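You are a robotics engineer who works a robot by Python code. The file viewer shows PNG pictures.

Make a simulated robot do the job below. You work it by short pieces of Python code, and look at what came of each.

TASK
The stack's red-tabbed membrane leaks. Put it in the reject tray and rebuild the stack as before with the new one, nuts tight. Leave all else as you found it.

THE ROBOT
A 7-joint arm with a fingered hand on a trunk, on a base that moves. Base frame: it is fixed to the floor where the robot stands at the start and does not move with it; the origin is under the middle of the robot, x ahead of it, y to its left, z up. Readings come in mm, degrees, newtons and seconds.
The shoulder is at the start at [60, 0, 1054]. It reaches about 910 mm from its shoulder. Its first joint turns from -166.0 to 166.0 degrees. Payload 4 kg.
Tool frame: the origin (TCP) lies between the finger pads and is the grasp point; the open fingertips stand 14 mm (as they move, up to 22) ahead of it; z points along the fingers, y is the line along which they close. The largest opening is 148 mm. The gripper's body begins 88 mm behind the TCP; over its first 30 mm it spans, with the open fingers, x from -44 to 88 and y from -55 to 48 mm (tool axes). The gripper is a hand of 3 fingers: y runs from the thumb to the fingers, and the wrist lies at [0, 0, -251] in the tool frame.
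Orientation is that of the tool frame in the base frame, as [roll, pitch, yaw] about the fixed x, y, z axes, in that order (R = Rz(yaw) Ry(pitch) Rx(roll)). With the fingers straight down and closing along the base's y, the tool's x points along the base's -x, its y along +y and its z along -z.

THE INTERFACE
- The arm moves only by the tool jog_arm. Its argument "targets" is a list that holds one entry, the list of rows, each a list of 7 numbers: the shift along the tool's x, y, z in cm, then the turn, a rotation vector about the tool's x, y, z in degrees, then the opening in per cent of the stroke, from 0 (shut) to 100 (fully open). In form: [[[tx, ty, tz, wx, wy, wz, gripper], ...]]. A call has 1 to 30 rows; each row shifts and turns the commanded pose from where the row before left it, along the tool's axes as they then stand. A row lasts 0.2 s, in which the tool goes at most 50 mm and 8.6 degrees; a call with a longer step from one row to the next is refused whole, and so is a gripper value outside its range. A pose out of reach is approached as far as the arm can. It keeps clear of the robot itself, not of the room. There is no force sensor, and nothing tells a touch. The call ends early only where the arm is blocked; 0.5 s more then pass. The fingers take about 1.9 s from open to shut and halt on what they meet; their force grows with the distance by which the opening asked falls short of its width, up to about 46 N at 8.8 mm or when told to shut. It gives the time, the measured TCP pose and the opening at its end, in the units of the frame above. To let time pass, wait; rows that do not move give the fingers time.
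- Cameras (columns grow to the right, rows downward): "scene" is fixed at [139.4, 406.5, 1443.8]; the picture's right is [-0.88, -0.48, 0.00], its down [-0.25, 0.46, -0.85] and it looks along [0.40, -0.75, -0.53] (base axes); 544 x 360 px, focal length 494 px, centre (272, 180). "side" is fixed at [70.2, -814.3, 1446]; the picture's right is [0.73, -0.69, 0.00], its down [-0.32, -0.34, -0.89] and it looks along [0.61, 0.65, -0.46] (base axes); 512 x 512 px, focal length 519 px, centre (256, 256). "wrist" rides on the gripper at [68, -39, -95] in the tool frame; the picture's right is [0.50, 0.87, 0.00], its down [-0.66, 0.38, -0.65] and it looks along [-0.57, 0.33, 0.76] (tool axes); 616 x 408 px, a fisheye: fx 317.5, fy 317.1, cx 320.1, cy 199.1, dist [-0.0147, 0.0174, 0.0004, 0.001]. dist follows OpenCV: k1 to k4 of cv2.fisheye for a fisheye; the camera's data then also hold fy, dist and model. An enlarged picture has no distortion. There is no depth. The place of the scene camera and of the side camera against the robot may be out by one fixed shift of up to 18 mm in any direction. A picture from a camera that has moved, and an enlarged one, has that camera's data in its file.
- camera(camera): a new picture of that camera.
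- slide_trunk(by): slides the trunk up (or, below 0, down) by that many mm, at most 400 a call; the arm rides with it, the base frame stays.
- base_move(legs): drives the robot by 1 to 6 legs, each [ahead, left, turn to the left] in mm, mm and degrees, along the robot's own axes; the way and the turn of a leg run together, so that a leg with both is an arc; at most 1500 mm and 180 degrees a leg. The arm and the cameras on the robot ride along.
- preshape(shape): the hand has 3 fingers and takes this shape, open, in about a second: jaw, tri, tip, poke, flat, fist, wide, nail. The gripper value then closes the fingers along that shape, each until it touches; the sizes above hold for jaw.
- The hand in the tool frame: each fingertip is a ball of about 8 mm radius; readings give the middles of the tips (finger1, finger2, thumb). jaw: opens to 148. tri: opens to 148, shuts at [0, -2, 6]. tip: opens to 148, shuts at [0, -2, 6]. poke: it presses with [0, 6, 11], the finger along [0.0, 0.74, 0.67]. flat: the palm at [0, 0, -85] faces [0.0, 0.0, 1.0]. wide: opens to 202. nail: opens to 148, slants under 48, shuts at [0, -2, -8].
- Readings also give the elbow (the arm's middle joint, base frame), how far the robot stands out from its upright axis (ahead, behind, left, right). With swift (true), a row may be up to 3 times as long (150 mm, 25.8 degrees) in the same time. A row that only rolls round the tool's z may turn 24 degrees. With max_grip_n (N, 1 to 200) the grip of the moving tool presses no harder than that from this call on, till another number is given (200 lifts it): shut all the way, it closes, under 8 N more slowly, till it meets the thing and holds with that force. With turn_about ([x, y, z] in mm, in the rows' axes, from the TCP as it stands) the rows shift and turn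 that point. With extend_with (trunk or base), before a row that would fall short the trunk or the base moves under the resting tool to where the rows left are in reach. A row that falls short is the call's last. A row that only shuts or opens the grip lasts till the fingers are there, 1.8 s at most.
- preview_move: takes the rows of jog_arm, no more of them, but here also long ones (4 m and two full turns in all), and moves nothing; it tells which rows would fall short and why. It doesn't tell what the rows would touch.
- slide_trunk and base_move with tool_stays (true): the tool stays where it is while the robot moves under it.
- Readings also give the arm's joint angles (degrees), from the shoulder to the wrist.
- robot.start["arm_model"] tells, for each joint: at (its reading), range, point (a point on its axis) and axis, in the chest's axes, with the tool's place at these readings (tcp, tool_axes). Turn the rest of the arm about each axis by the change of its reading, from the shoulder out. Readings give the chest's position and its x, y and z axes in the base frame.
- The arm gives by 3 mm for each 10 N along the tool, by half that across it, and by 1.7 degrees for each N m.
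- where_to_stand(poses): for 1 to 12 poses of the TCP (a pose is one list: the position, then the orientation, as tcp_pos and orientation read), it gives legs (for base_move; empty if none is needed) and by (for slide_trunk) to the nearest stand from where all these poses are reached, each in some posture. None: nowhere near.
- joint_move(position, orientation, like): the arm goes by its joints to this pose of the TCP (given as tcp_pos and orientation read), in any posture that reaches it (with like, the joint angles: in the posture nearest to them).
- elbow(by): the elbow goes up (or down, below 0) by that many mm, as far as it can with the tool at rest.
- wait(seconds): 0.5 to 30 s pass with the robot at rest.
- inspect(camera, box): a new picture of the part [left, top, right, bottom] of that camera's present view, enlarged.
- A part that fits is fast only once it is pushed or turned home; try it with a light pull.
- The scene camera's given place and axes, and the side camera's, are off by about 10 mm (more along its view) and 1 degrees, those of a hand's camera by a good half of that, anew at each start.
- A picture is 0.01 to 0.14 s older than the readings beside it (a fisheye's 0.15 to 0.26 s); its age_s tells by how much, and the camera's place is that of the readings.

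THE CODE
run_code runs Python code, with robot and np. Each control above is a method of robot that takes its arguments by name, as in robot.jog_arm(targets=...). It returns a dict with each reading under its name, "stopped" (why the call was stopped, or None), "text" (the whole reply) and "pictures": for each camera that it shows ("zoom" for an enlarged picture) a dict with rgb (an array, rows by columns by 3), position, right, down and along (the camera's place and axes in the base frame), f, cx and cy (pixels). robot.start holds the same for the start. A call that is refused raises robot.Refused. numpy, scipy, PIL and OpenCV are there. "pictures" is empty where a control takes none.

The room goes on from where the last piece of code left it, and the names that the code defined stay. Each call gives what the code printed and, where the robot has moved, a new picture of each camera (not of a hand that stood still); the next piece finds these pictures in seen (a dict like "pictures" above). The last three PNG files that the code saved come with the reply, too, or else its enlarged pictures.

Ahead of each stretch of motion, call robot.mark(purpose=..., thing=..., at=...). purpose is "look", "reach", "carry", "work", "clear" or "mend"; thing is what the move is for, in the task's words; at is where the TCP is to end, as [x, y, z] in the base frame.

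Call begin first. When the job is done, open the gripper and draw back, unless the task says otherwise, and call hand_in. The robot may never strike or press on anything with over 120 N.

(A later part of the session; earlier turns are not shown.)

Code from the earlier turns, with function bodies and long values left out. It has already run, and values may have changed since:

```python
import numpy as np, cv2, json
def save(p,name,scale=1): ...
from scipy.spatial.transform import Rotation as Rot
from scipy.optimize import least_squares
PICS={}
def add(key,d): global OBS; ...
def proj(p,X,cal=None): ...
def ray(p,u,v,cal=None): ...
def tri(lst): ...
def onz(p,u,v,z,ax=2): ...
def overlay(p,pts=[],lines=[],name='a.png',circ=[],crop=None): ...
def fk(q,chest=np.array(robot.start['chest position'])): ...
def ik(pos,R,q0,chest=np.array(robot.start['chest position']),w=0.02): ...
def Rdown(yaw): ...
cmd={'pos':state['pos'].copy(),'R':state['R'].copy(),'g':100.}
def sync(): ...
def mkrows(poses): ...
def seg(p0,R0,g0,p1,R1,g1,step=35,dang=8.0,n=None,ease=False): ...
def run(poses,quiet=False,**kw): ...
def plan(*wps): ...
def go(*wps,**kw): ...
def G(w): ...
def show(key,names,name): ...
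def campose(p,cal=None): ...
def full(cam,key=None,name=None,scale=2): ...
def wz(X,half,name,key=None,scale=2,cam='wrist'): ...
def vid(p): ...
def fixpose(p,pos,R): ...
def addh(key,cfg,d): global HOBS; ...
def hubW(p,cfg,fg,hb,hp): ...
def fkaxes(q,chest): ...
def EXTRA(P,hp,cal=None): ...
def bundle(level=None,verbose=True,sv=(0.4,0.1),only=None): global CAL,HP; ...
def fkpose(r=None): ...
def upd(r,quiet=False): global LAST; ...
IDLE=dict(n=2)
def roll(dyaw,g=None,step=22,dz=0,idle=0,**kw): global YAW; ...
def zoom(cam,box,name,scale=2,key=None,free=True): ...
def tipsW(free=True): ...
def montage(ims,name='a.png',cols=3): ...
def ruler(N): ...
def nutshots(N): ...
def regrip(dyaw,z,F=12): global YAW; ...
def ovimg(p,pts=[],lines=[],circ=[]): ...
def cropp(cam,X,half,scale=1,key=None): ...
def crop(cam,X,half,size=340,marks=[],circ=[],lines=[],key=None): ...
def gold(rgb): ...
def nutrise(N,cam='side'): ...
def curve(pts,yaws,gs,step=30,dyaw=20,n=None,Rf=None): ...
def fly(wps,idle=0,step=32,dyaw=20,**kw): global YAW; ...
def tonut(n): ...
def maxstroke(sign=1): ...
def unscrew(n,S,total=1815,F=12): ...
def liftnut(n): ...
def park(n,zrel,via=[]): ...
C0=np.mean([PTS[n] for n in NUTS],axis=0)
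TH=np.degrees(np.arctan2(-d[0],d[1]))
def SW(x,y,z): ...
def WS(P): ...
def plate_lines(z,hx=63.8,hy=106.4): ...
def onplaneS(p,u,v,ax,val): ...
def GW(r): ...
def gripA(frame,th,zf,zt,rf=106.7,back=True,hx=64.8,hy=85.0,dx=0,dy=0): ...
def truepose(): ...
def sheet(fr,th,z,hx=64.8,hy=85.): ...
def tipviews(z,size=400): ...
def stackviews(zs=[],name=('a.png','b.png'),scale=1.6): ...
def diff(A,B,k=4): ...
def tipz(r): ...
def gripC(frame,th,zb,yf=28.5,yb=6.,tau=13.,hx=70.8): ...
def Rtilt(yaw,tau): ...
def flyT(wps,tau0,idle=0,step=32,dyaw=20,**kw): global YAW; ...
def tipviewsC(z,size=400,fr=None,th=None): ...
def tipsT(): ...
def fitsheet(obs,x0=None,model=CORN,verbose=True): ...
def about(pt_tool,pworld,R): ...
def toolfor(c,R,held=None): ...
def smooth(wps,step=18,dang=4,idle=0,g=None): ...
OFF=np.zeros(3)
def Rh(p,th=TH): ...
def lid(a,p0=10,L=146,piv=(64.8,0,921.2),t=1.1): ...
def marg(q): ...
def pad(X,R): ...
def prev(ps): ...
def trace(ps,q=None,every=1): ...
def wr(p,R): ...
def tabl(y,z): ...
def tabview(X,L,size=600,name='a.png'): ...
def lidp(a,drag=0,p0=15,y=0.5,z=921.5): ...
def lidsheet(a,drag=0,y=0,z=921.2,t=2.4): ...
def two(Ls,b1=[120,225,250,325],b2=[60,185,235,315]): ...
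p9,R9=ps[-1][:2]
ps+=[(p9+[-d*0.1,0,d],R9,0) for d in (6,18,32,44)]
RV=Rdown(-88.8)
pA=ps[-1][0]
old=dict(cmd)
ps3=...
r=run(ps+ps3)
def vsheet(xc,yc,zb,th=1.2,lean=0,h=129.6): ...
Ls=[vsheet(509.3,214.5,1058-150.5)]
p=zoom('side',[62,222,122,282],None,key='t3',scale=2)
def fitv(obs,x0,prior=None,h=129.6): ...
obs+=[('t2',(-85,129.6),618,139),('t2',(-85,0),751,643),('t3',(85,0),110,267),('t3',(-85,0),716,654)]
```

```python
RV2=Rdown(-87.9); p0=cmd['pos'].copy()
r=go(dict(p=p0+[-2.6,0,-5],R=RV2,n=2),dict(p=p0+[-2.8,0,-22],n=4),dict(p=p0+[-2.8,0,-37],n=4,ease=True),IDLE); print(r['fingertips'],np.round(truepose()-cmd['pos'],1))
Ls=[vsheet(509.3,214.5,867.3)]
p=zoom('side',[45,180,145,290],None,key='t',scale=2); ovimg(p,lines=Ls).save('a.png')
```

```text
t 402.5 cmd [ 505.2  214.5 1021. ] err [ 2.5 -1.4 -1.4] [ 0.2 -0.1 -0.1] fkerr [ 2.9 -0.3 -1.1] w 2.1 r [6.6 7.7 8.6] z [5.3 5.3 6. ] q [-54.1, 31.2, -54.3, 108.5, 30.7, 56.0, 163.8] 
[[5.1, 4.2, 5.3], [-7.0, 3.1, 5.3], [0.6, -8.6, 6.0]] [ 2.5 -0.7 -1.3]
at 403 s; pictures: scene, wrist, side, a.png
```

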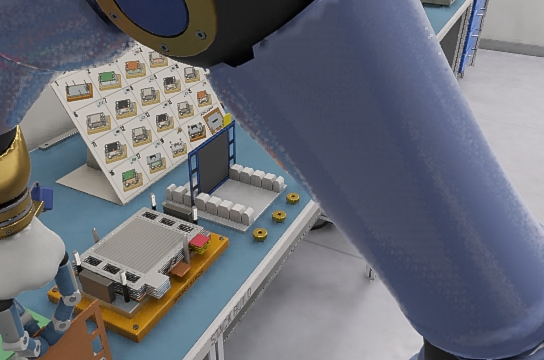

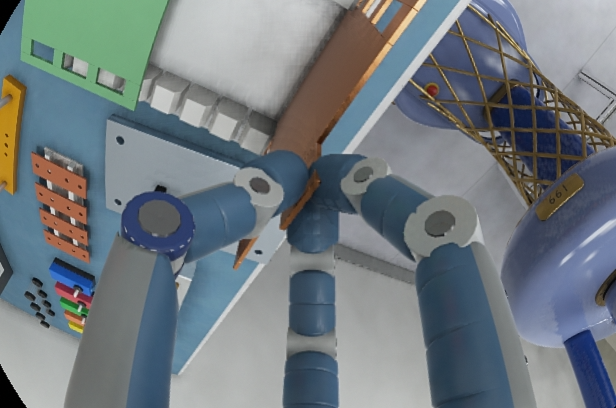

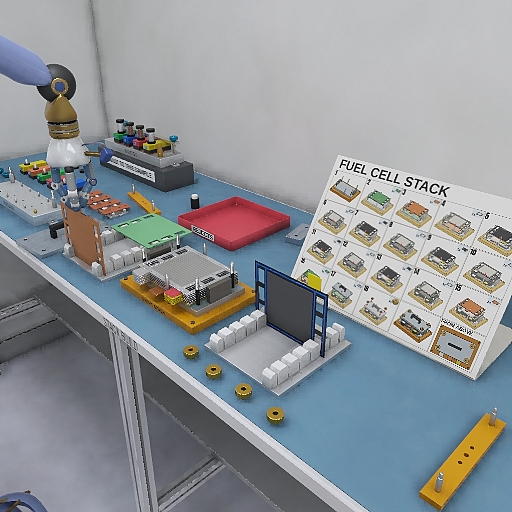

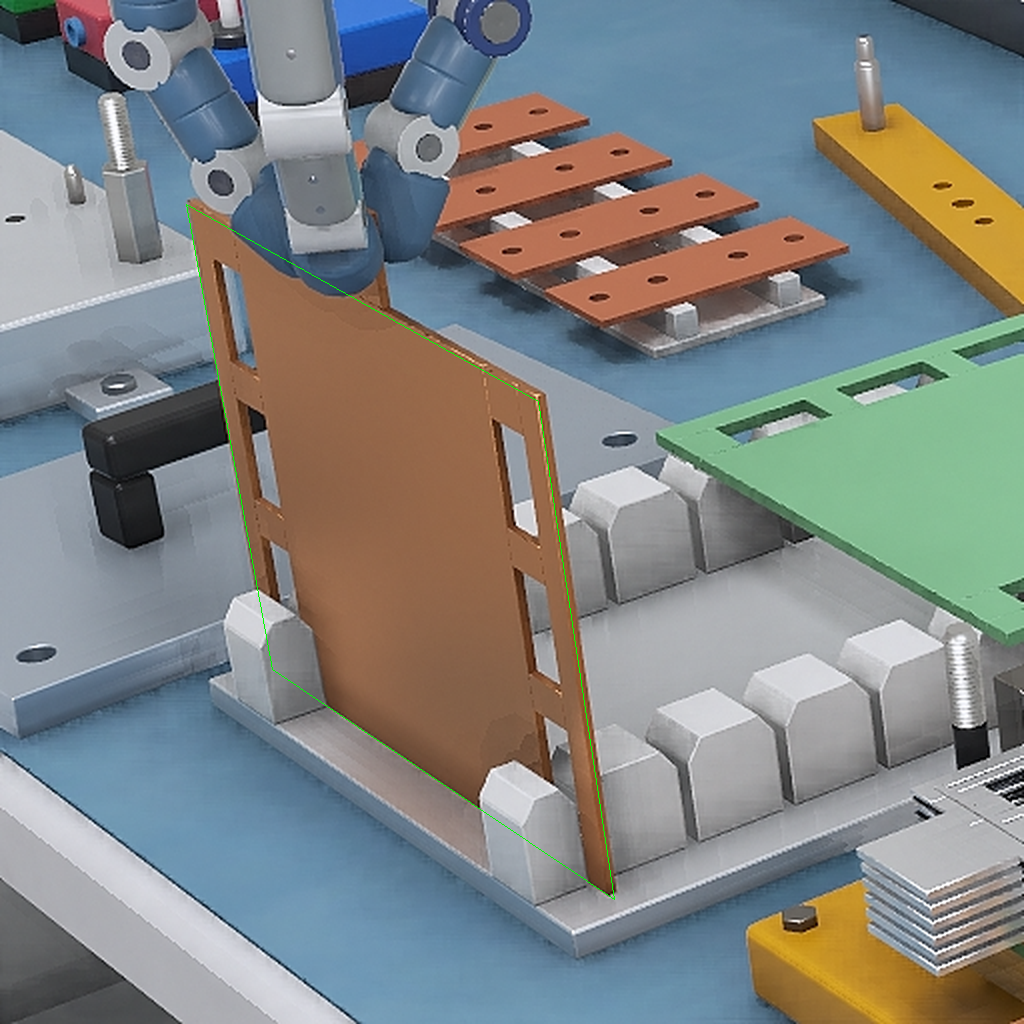

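```python
CU=dict(cmd=cmd['pos'].copy(),R=cmd['R'].copy(),true=truepose())
robot.mark(purpose='clear',thing='copper collector plate',at=list(cmd['pos']+[0,0,40]))
p0=cmd['pos'].copy()
r=go(dict(g=GW(24),n=1),dict(p=p0+[0,0,30],n=2),quiet=True)
pG,RG,yawG,rG=gripC(C0,TH,921.0,yf=-2.5,yb=-2.5); print(pG,yawG,rG)
robot.mark(purpose='reach',thing='bipolar plate over the red membrane',at=list(pG))
ps=smooth([(p0+[15,-25,48],Rtilt(-75,2),GW(30)),(np.array([585,60,1040.]),Rtilt(-25,9),GW(75)),(pG+[0,0,55],RG,GW(92)),(pG+[0,0,8],RG,GW(92))],step=24,dang=6,idle=3)
print(prev(ps))
r=run(ps); print(np.round(truepose()-cmd['pos'],1),[np.round(WS(t),1) for t in tipsT()])
```

```text
[608.13  -8.39 936.15] 0.9291518323390636 81.75519630484989
every row is in reach
fingertips at the last pose, as now bent (base frame): [[631.0, -20.0, 935.0], [589.0, -20.0, 935.0], [609.0, 15.0, 943.0]]
t 409.9 cmd [608.1  -8.4 944.1] err [ 2.1 -0.9  0.5] [-0.1 -0.  -0. ] fkerr [ 2.3 -1.  -0.4] w 165.9 r [91.8 93.2 91.6] z [-0.2 -0.1 -0.2] q [4.6, 50.3, -25.5, 78.2, 34.9, 64.8, 48.6] 
[ 2.2 -1.2 -0.2] [array([ 81.7, -10.1, 933.9]), array([-78.7, -10.4, 933.7]), array([  2.1, 124. , 964.6])]
at 410 s; pictures: scene, wrist, side
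```

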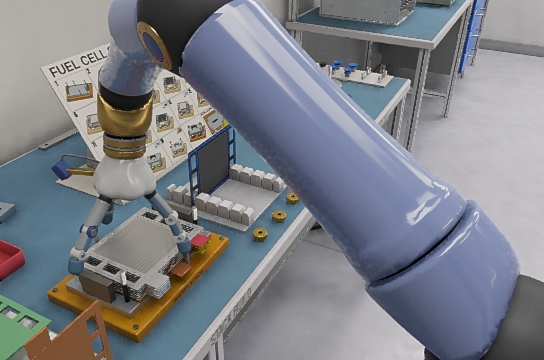

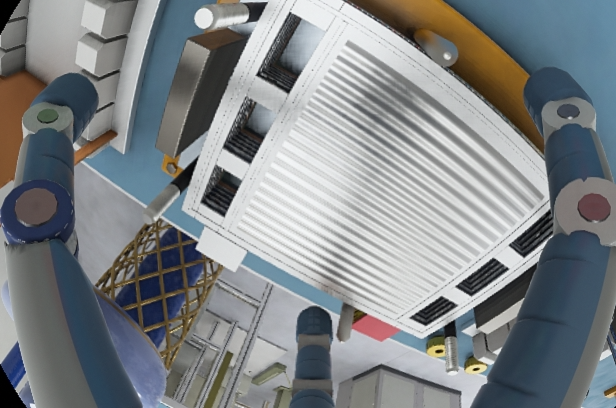

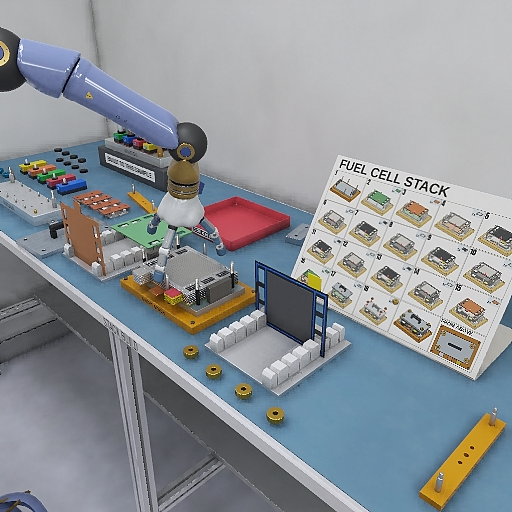

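```python
pG,RG,yawG,rG=gripC(C0,TH,921.0,yf=1,yb=1)
E=truepose()-cmd['pos']
r=go(dict(p=pG-E,g=GW(86),n=3,ease=True),IDLE); 
def tipv(z,fr=None,th=None,size=450,name='a.png'):
    global OFF
    OFF=truepose()-cmd['pos']; T=tipsT(); print('off',np.round(OFF,1),[np.round(WS(t),1) for t in T]); L=[sheet(C0 if fr is None else fr,TH if th is None else th,z)]; cc=[(t,8) for t in T]
    montage([crop('side',T[0],12,size,circ=cc,lines=L),crop('side',T[1],12,size,circ=cc,lines=L),crop('scene',T[1],14,size,circ=cc,lines=L),crop('wrist',T[0],55,size,circ=cc,lines=L),crop('wrist',T[1],45,size,circ=cc,lines=L),crop('scene',T[0],16,size,circ=cc,lines=L)],name)
tipv(921.2)
```

```text
t 411.2 cmd [605.8  -3.7 936.3] err [ 3.5 -1.1 -0.3] [-0.1 -0.   0.1] fkerr [ 2.3 -0.8 -0.3] w 153.5 r [86.9 84.9 85.6] z [3.6 3.9 4.2] q [4.2, 50.3, -25.1, 79.7, 35.2, 63.2, 48.2] 
off [ 2.3 -1.  -0.3] [array([ 75.4,  -1.7, 922.8]), array([-73.3,  -1.2, 922.7]), array([ -0.1, 124. , 951. ])]
at 411 s; pictures: scene, wrist, side, a.png
```

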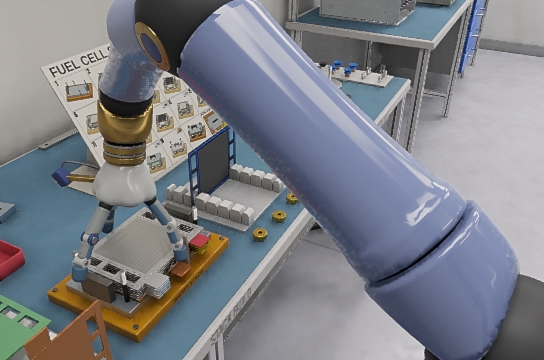

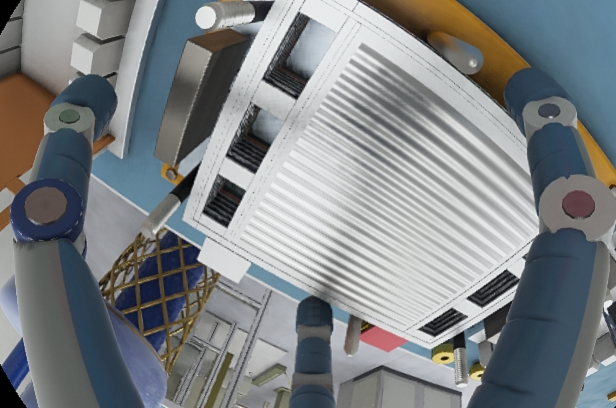

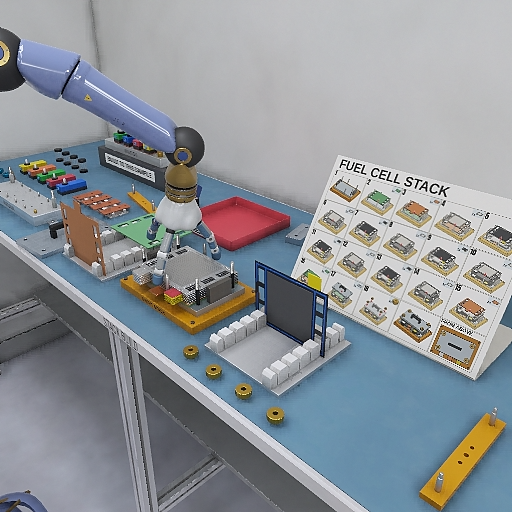

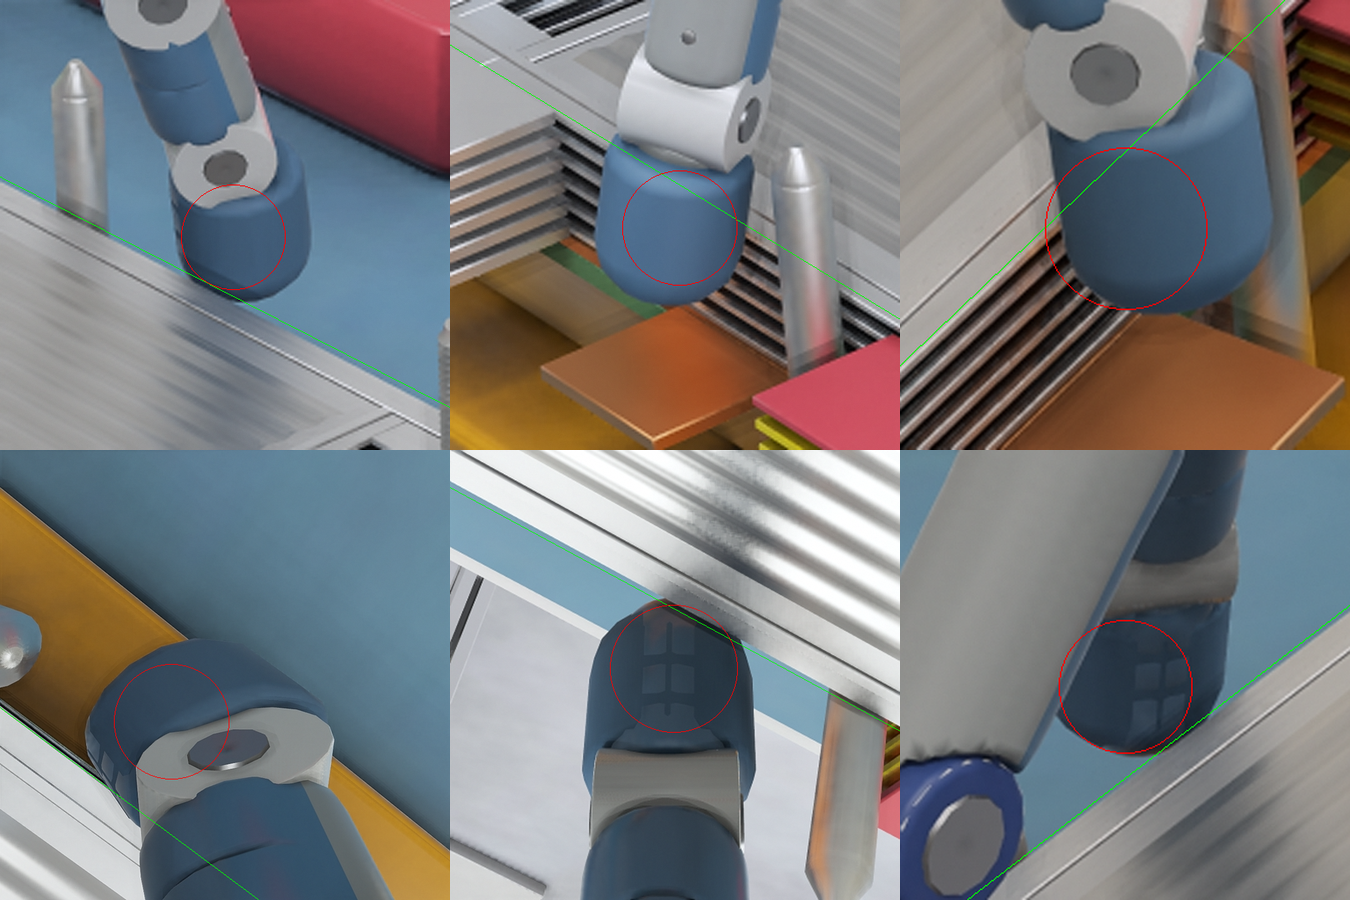

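```python
r=go(dict(g=5,n=1),IDLE,max_grip_n=10); print(r['fingertips'],[np.round(WS(t),1) for t in tipsT()])
r=go(dict(n=2),quiet=False); print(r['fingertips'])
tipv(921.2)
```

```text
t 416.7 cmd [605.8  -3.7 936.3] err [ 1.3 -2.9 -1.2] [-0.3 -0.  -0.2] fkerr [ 1.4 -2.5 -0.8] w 134.4 r [82.  77.4 56.7] z [6.9 5.7 6.2] q [4.2, 50.3, -25.2, 79.8, 35.1, 63.1, 48.2] 
[[72.6, 38.1, 6.9], [-68.5, 36.0, 5.7], [-0.3, -56.7, 6.2]] [array([ 71.3,   2.2, 920.6]), array([-69.8,   4.6, 922.2]), array([ -1.2,  94.8, 942.1])]
t 417.7 cmd [605.8  -3.7 936.3] err [ 1.3 -2.9 -1.2] [-0.3 -0.  -0.2] fkerr [ 1.4 -2.5 -0.8] w 134.4 r [82.  77.4 56.7] z [6.9 5.7 6.2] q [4.2, 50.3, -25.2, 79.8, 35.1, 63.1, 48.2] 
[[72.6, 38.1, 6.9], [-68.5, 36.0, 5.7], [-0.3, -56.7, 6.2]]
off [ 1.1 -2.5 -0.6] [array([ 71.3,   2.2, 920.6]), array([-69.8,   4.6, 922.2]), array([ -1.2,  94.8, 942.1])]
at 422 s; pictures: scene, wrist, side, a.png
```

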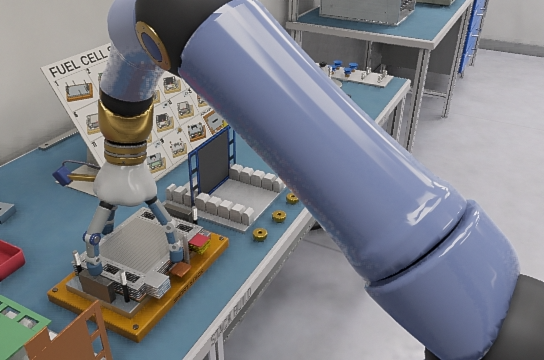

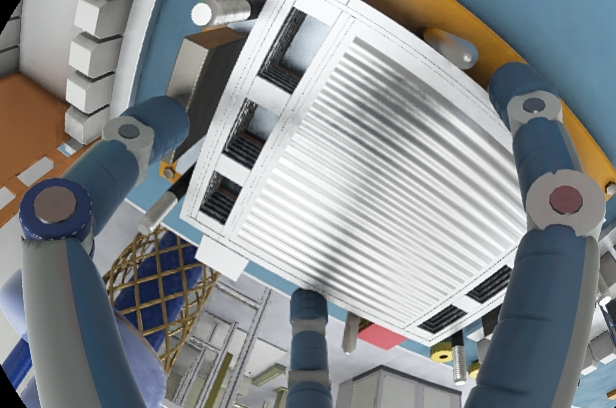

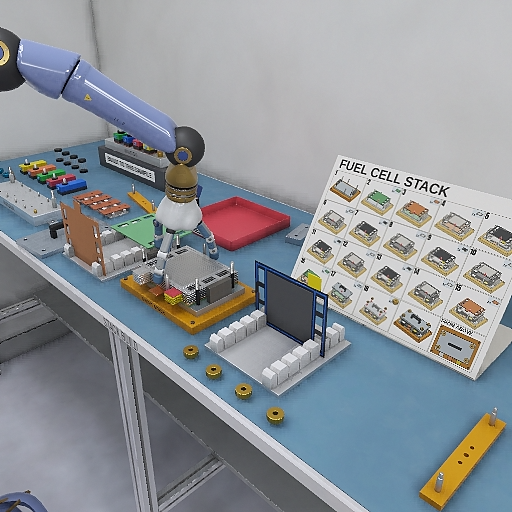

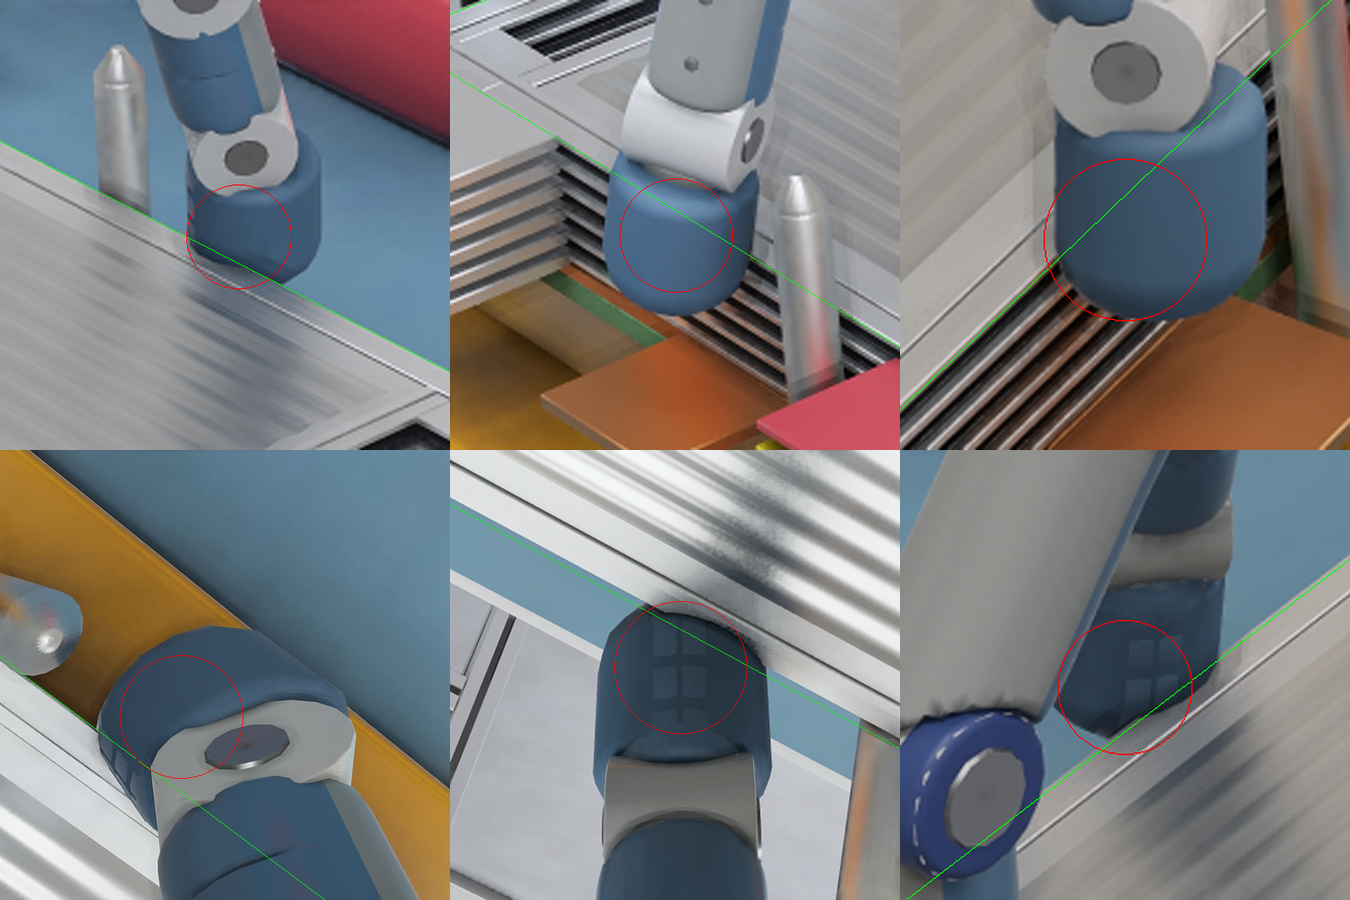

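```python
robot.mark(purpose='carry',thing='bipolar plate over the red membrane',at=[688,255,918])
p0=cmd['pos'].copy()
r=go(dict(p=p0+[0,-3,0.5],n=1),dict(p=p0+[0,-3,6],n=3),IDLE); print(r['fingertips'],[np.round(WS(t),1) for t in tipsT()])
stackviews([921.2+6],scale=2)
```

```text
t 424.1 cmd [605.8  -6.7 942.3] err [ 0.7 -2.4  1.1] [-0.3 -0.4 -0.2] fkerr [ 0.5 -0.4  0.6] w 131.3 r [71.4 75.4 57.4] z [8.9 6.5 8.5] q [4.3, 49.6, -25.4, 79.7, 34.9, 63.7, 48.3] 
[[63.6, 32.5, 8.9], [-67.4, 33.7, 6.5], [0.2, -57.4, 8.5]] [array([ 61.7,   5.9, 927.8]), array([-69.4,   4.8, 928.9]), array([ -1.5,  93.8, 947.5])]
at 426 s; pictures: scene, wrist, side, a.png, b.png
```

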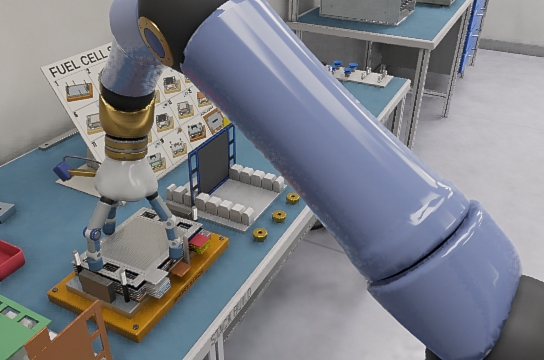

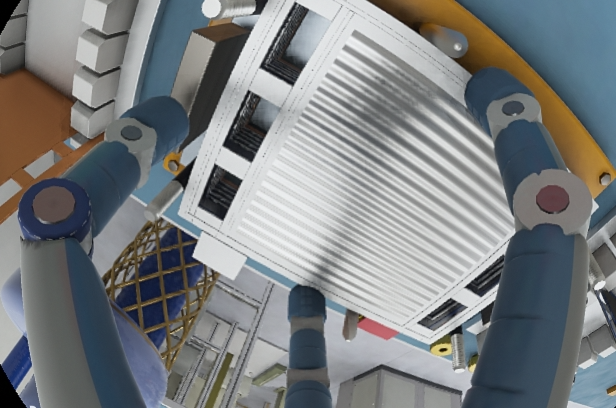

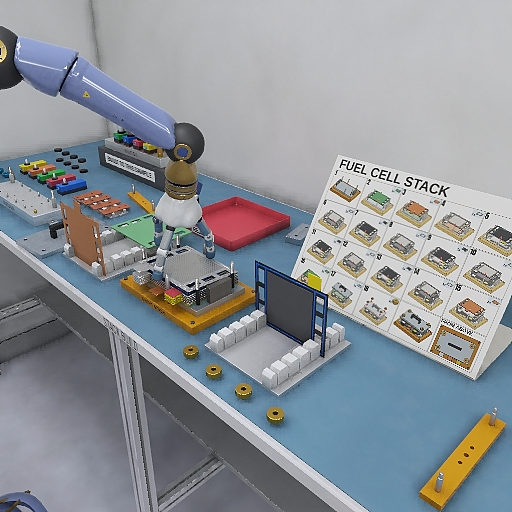

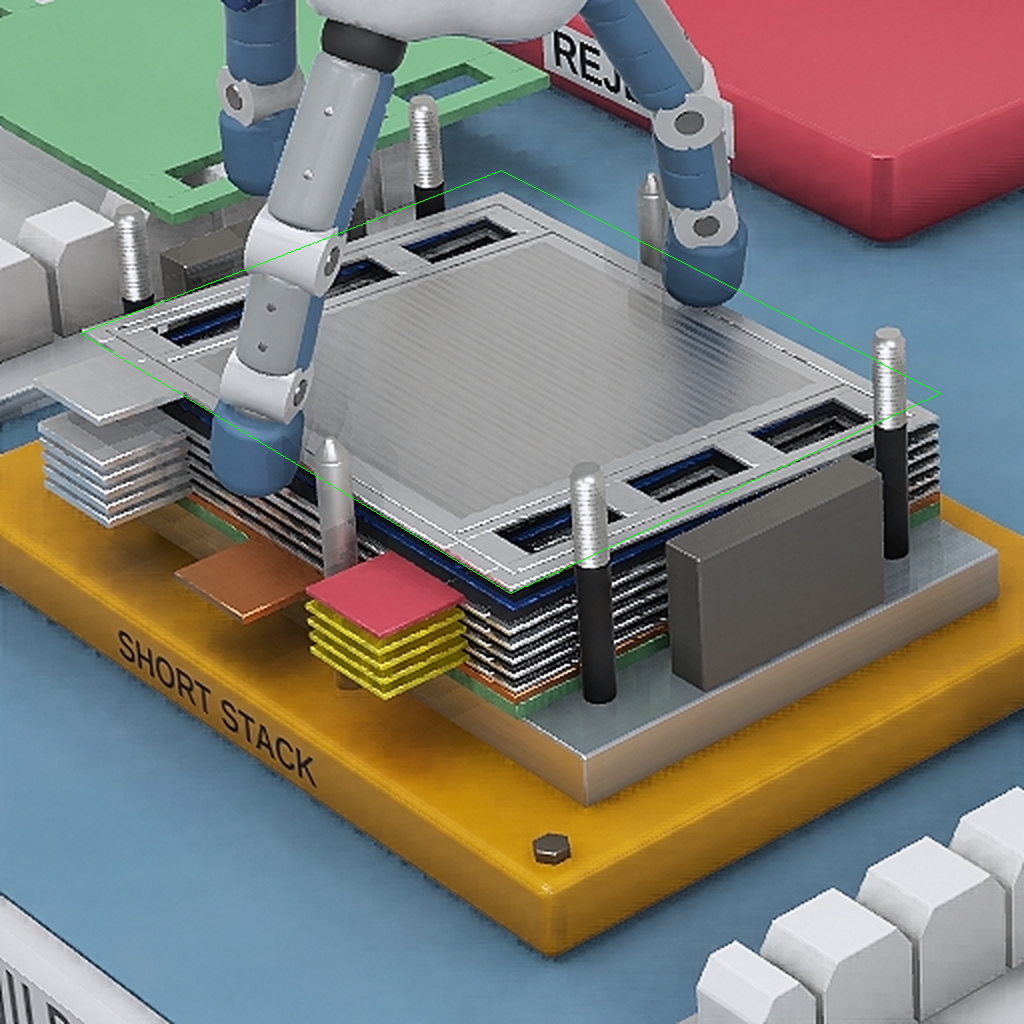

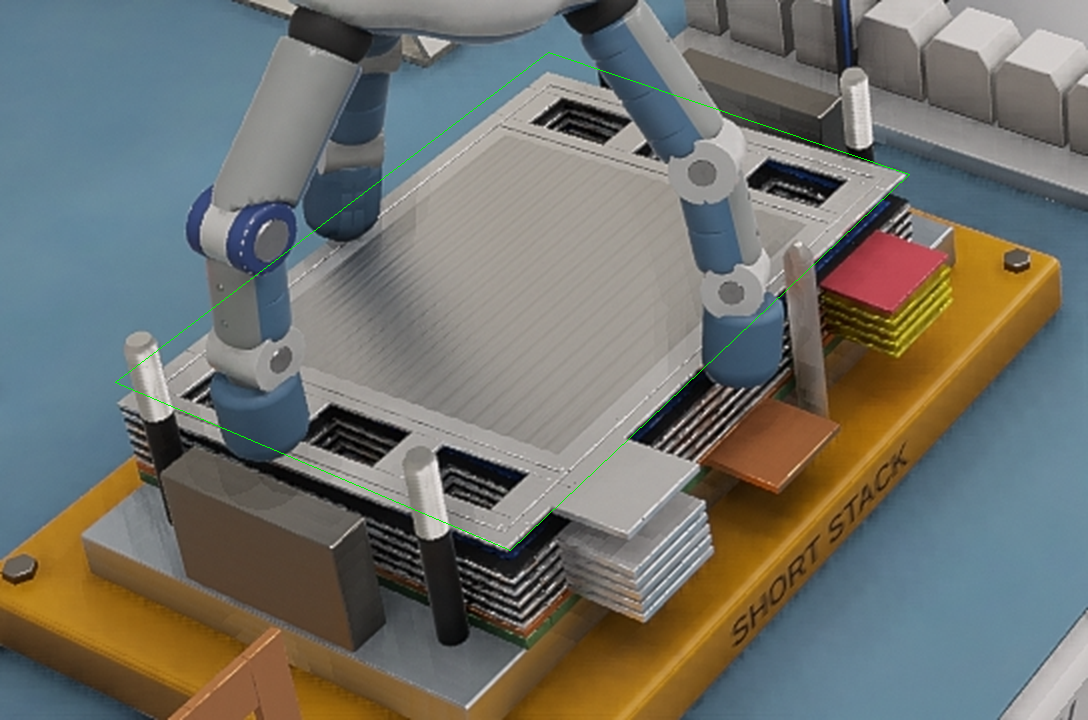

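```python
r=robot.wait(seconds=0.5); upd(r); print(r['fingertips'])
tipv(921.2,size=600)
```

```text
t 428.2 cmd [605.8  -6.7 942.3] err [ 0.8 -2.4  1.2] [-0.3 -0.3 -0.2] fkerr [ 0.6 -0.4  0.6] w 131.3 r [71.4 75.4 57.2] z [8.9 6.5 6.9] q [4.3, 49.6, -25.4, 79.7, 34.9, 63.7, 48.4] 
[[63.6, 32.5, 8.9], [-67.4, 33.7, 6.5], [-0.2, -57.2, 6.9]]
off [ 0.4 -1.7  0.9] [array([ 61.7,   5.9, 927.7]), array([-69.3,   4.8, 929.1]), array([ -1.9,  93.3, 949. ])]
at 433 s; pictures: scene, wrist, side, a.png
```

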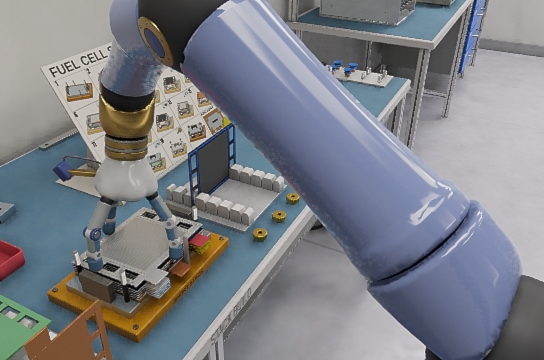

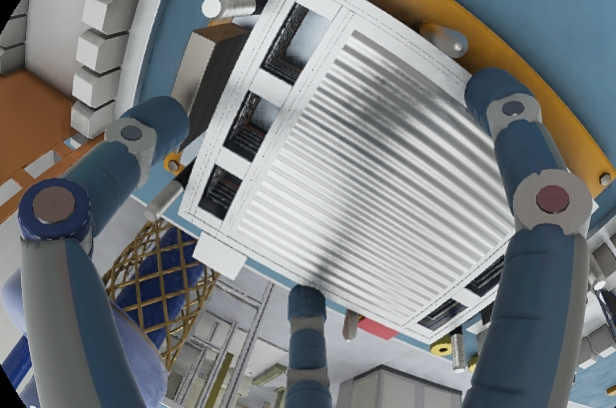

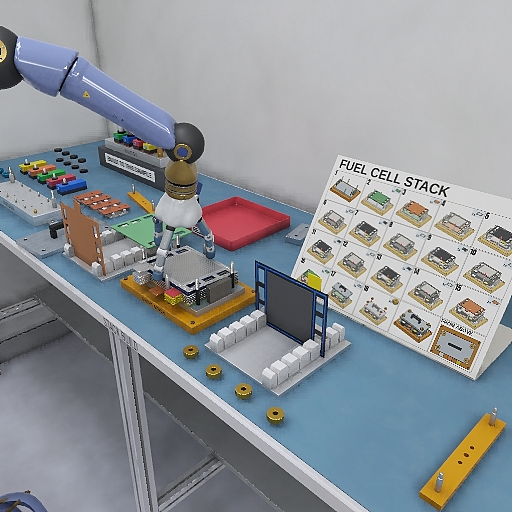

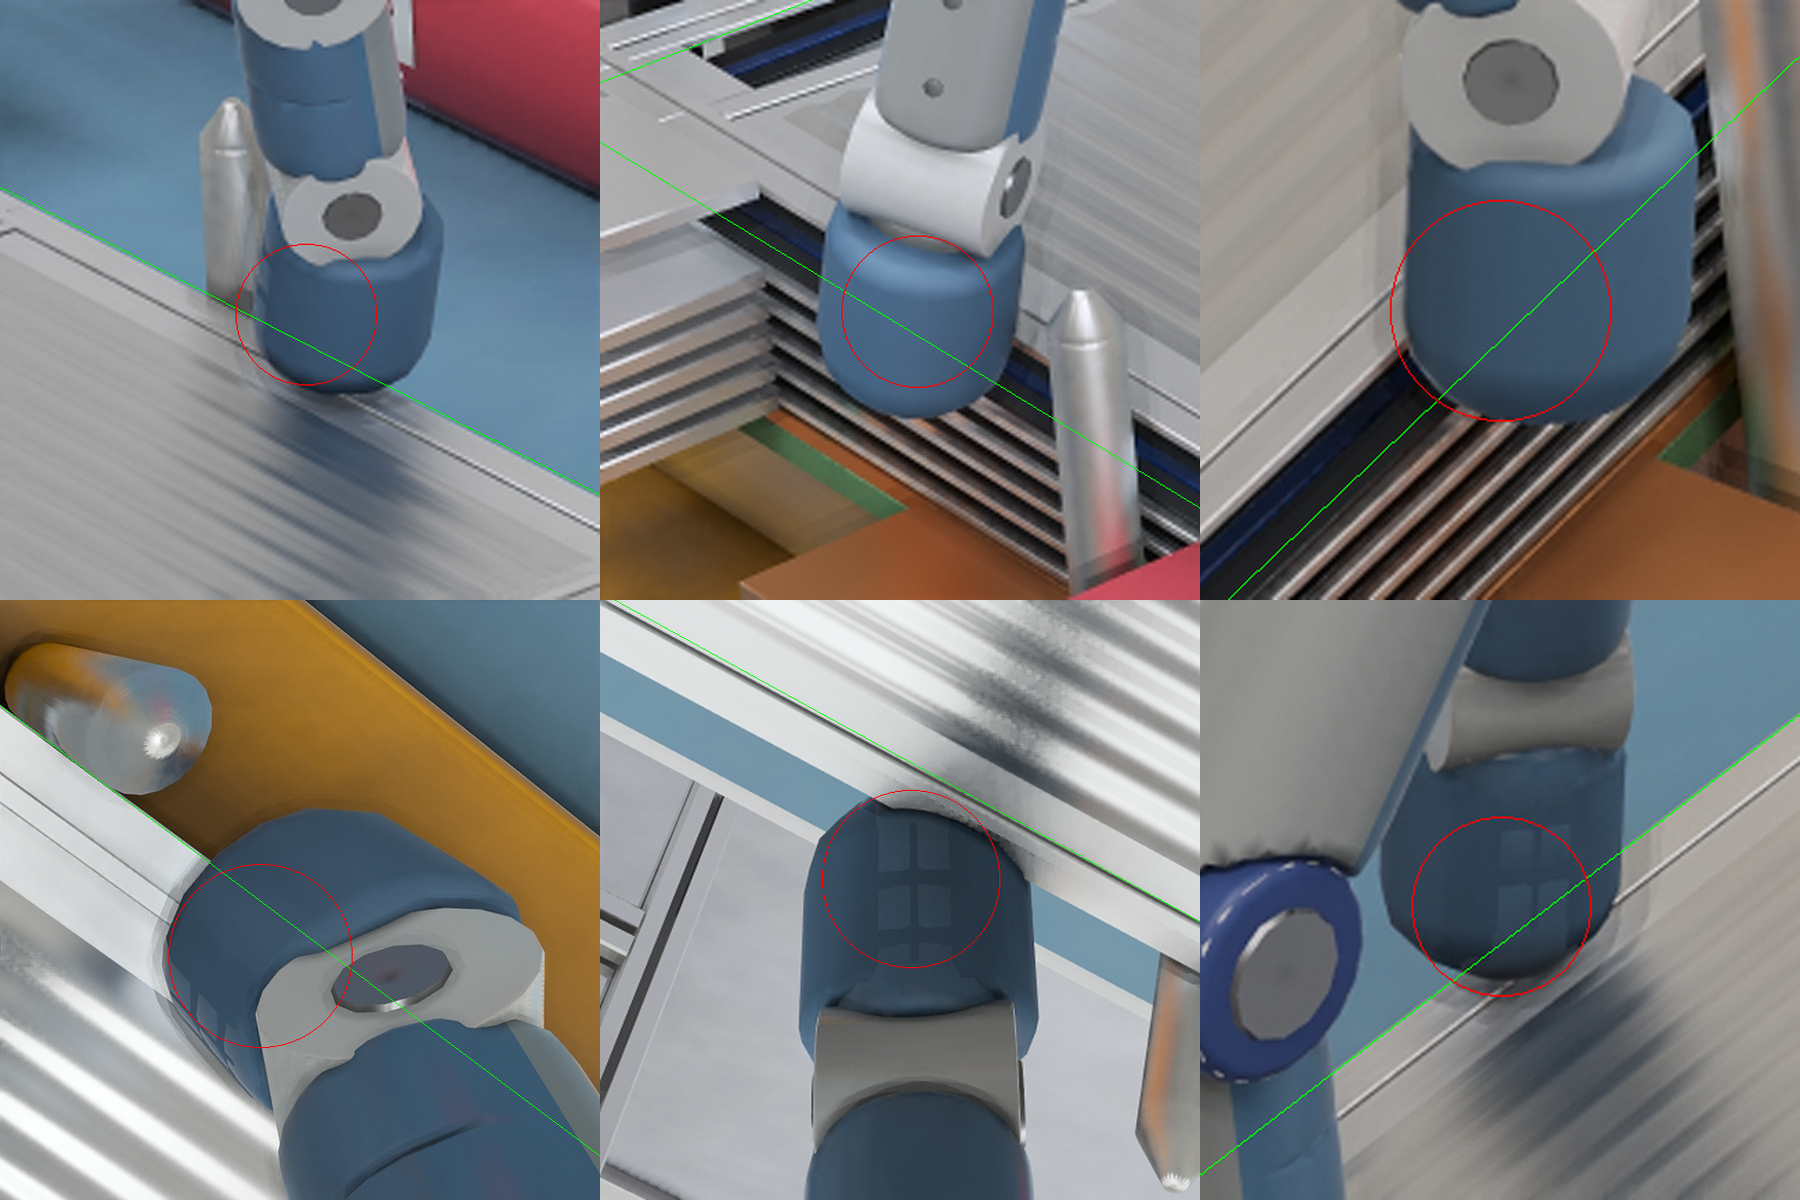

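```python
robot.mark(purpose='mend',thing='bipolar plate over the red membrane',at=list(pG))
p0=cmd['pos'].copy()
r=go(dict(p=p0+[0,1,-2],g=GW(88),n=1),dict(n=5),quiet=True,max_grip_n=14)
pG,RG,yawG,rG=gripC(C0,TH,920.2,yf=1.5,yb=1.5)
E=np.array([1.3,-1.0,0.0])
r=go(dict(p=pG-E,g=GW(86),n=3,ease=True),IDLE); print(r['fingertips'])
tipv(921.2)
```

```text
t 435.6 cmd [606.8  -3.4 935.3] err [ 0.3  0.2 -1.4] [-0.1 -0.  -0.1] fkerr [ 0.6 -0.4 -1.4] w 154.4 r [85.5 85.4 86.3] z [3.7 3.9 4. ] q [4.2, 50.4, -25.0, 79.9, 35.2, 63.0, 48.2] 
[[73.8, 43.2, 3.7], [-74.2, 42.2, 3.9], [0.2, -86.3, 4.0]]
off [-0.  -0.3 -1.2] [array([ 72.4,  -0.7, 920.9]), array([-75.6,   0.6, 920.9]), array([ -0.9, 125.7, 949.5])]
at 436 s; pictures: scene, wrist, side, a.png
```

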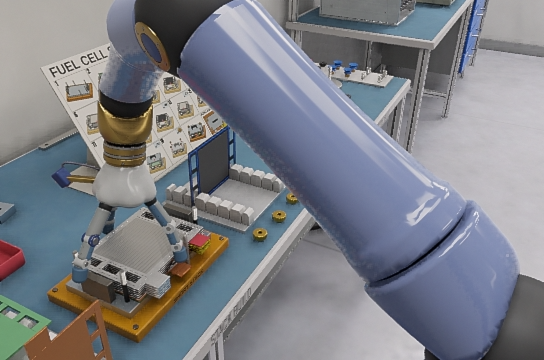

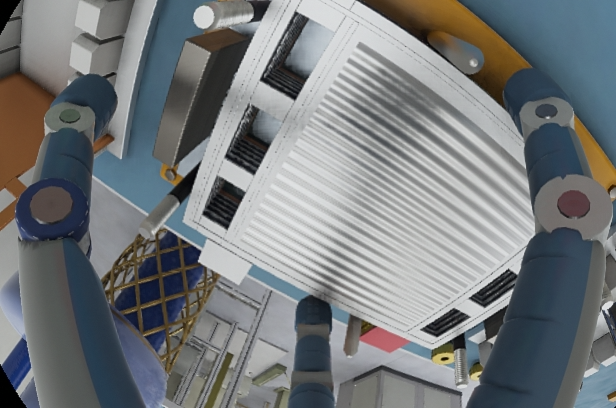

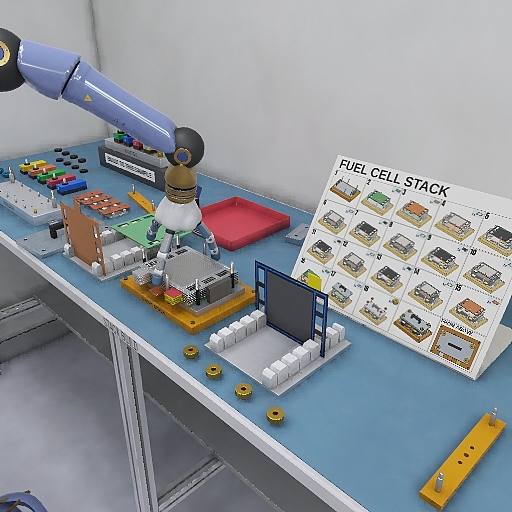

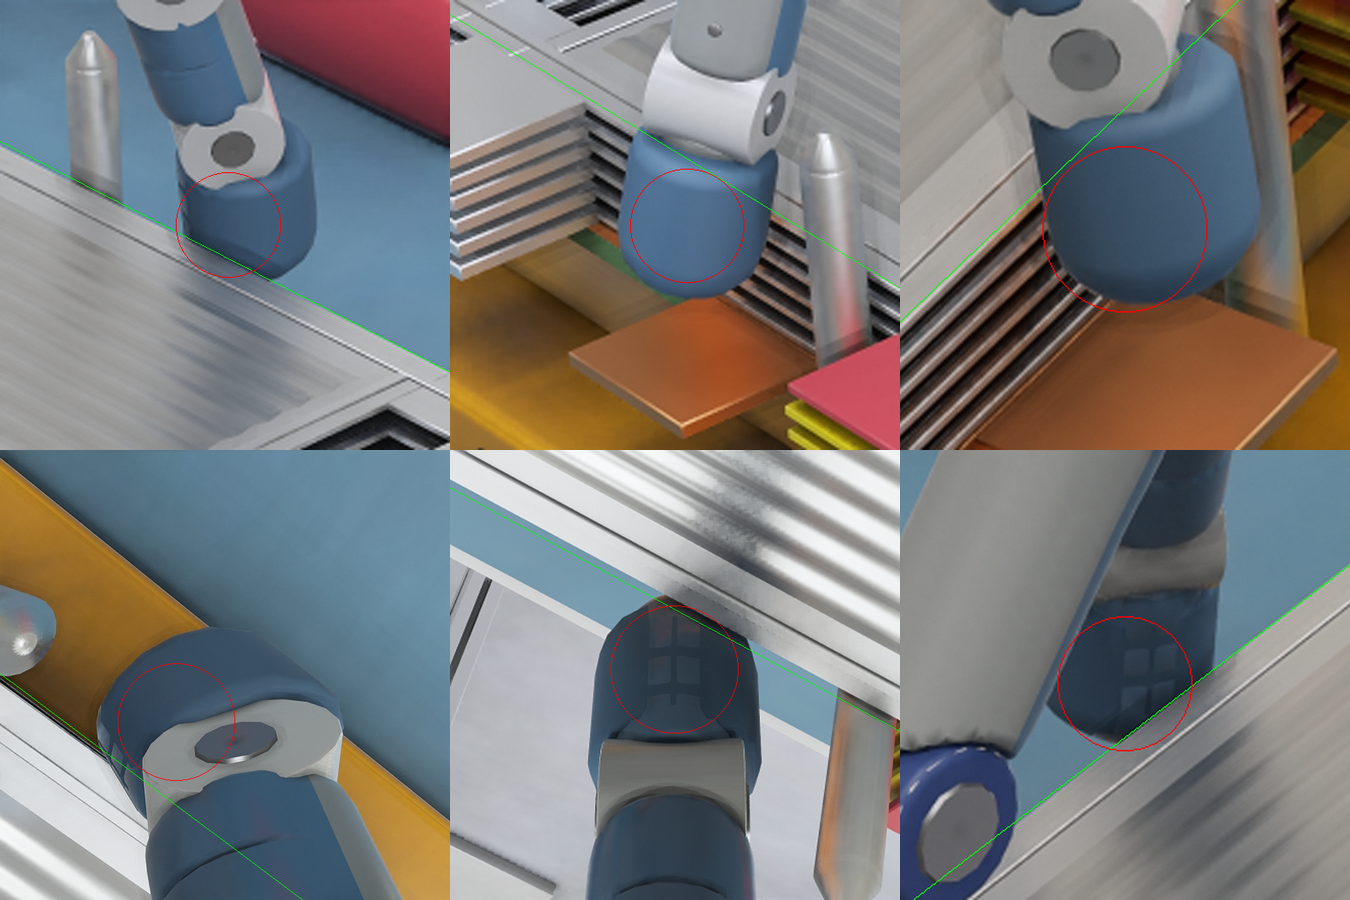

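```python
robot.mark(purpose='carry',thing='bipolar plate over the red membrane',at=[688,255,918])
p0=cmd['pos']+[0.9,-0.3,0.3]; ty=cmd['R'][:,1]
r=go(dict(p=p0,n=1),quiet=True)
ps=[(p0+ty*7.0*max(0,(i-1)/17),cmd['R'],5) for i in range(1,19)]
r=run(ps,max_grip_n=14); print(r['fingertips'],[np.round(WS(t),1) for t in tipsT()])
r=go(dict(p=cmd['pos']+[0,0,4],n=2),IDLE); print(r['fingertips'],[np.round(WS(t),1) for t in tipsT()])
stackviews([921.2+4],scale=2)
```

```text
t 444.8 cmd [607.8 -10.5 934.1] err [ 1.2 -1.5  0.5] [-0.2 -0.  -0.1] fkerr [ 1.4 -0.6  0.2] w 130.8 r [79.1 76.7 51.9] z [6.9 6.9 8.3] q [5.0, 51.0, -25.0, 78.6, 35.0, 63.6, 48.0] 
[[71.7, 33.5, 6.9], [-69.9, 31.5, 6.9], [0.1, -51.9, 8.3]] [array([ 72.1,   1.6, 920.3]), array([-69.5,   3.8, 920.8]), array([  0.7,  85.3, 937.9])]
t 446.1 cmd [607.8 -10.5 938.1] err [ 0.7 -1.3 -1.4] [-0.1  0.1 -0.1] fkerr [ 1.2 -0.9 -1.7] w 130.3 r [77.4 76.7 51.9] z [6.8 6.9 8.3] q [4.2, 51.2, -26.6, 78.4, 36.2, 64.6, 47.4] 
[[70.1, 32.7, 6.8], [-69.9, 31.5, 6.9], [0.1, -51.9, 8.3]] [array([ 70. ,   1.9, 922.7]), array([-70. ,   3.5, 923.1]), array([  0.2,  84.9, 940.2])]
at 448 s; pictures: scene, wrist, side, a.png, b.png
```

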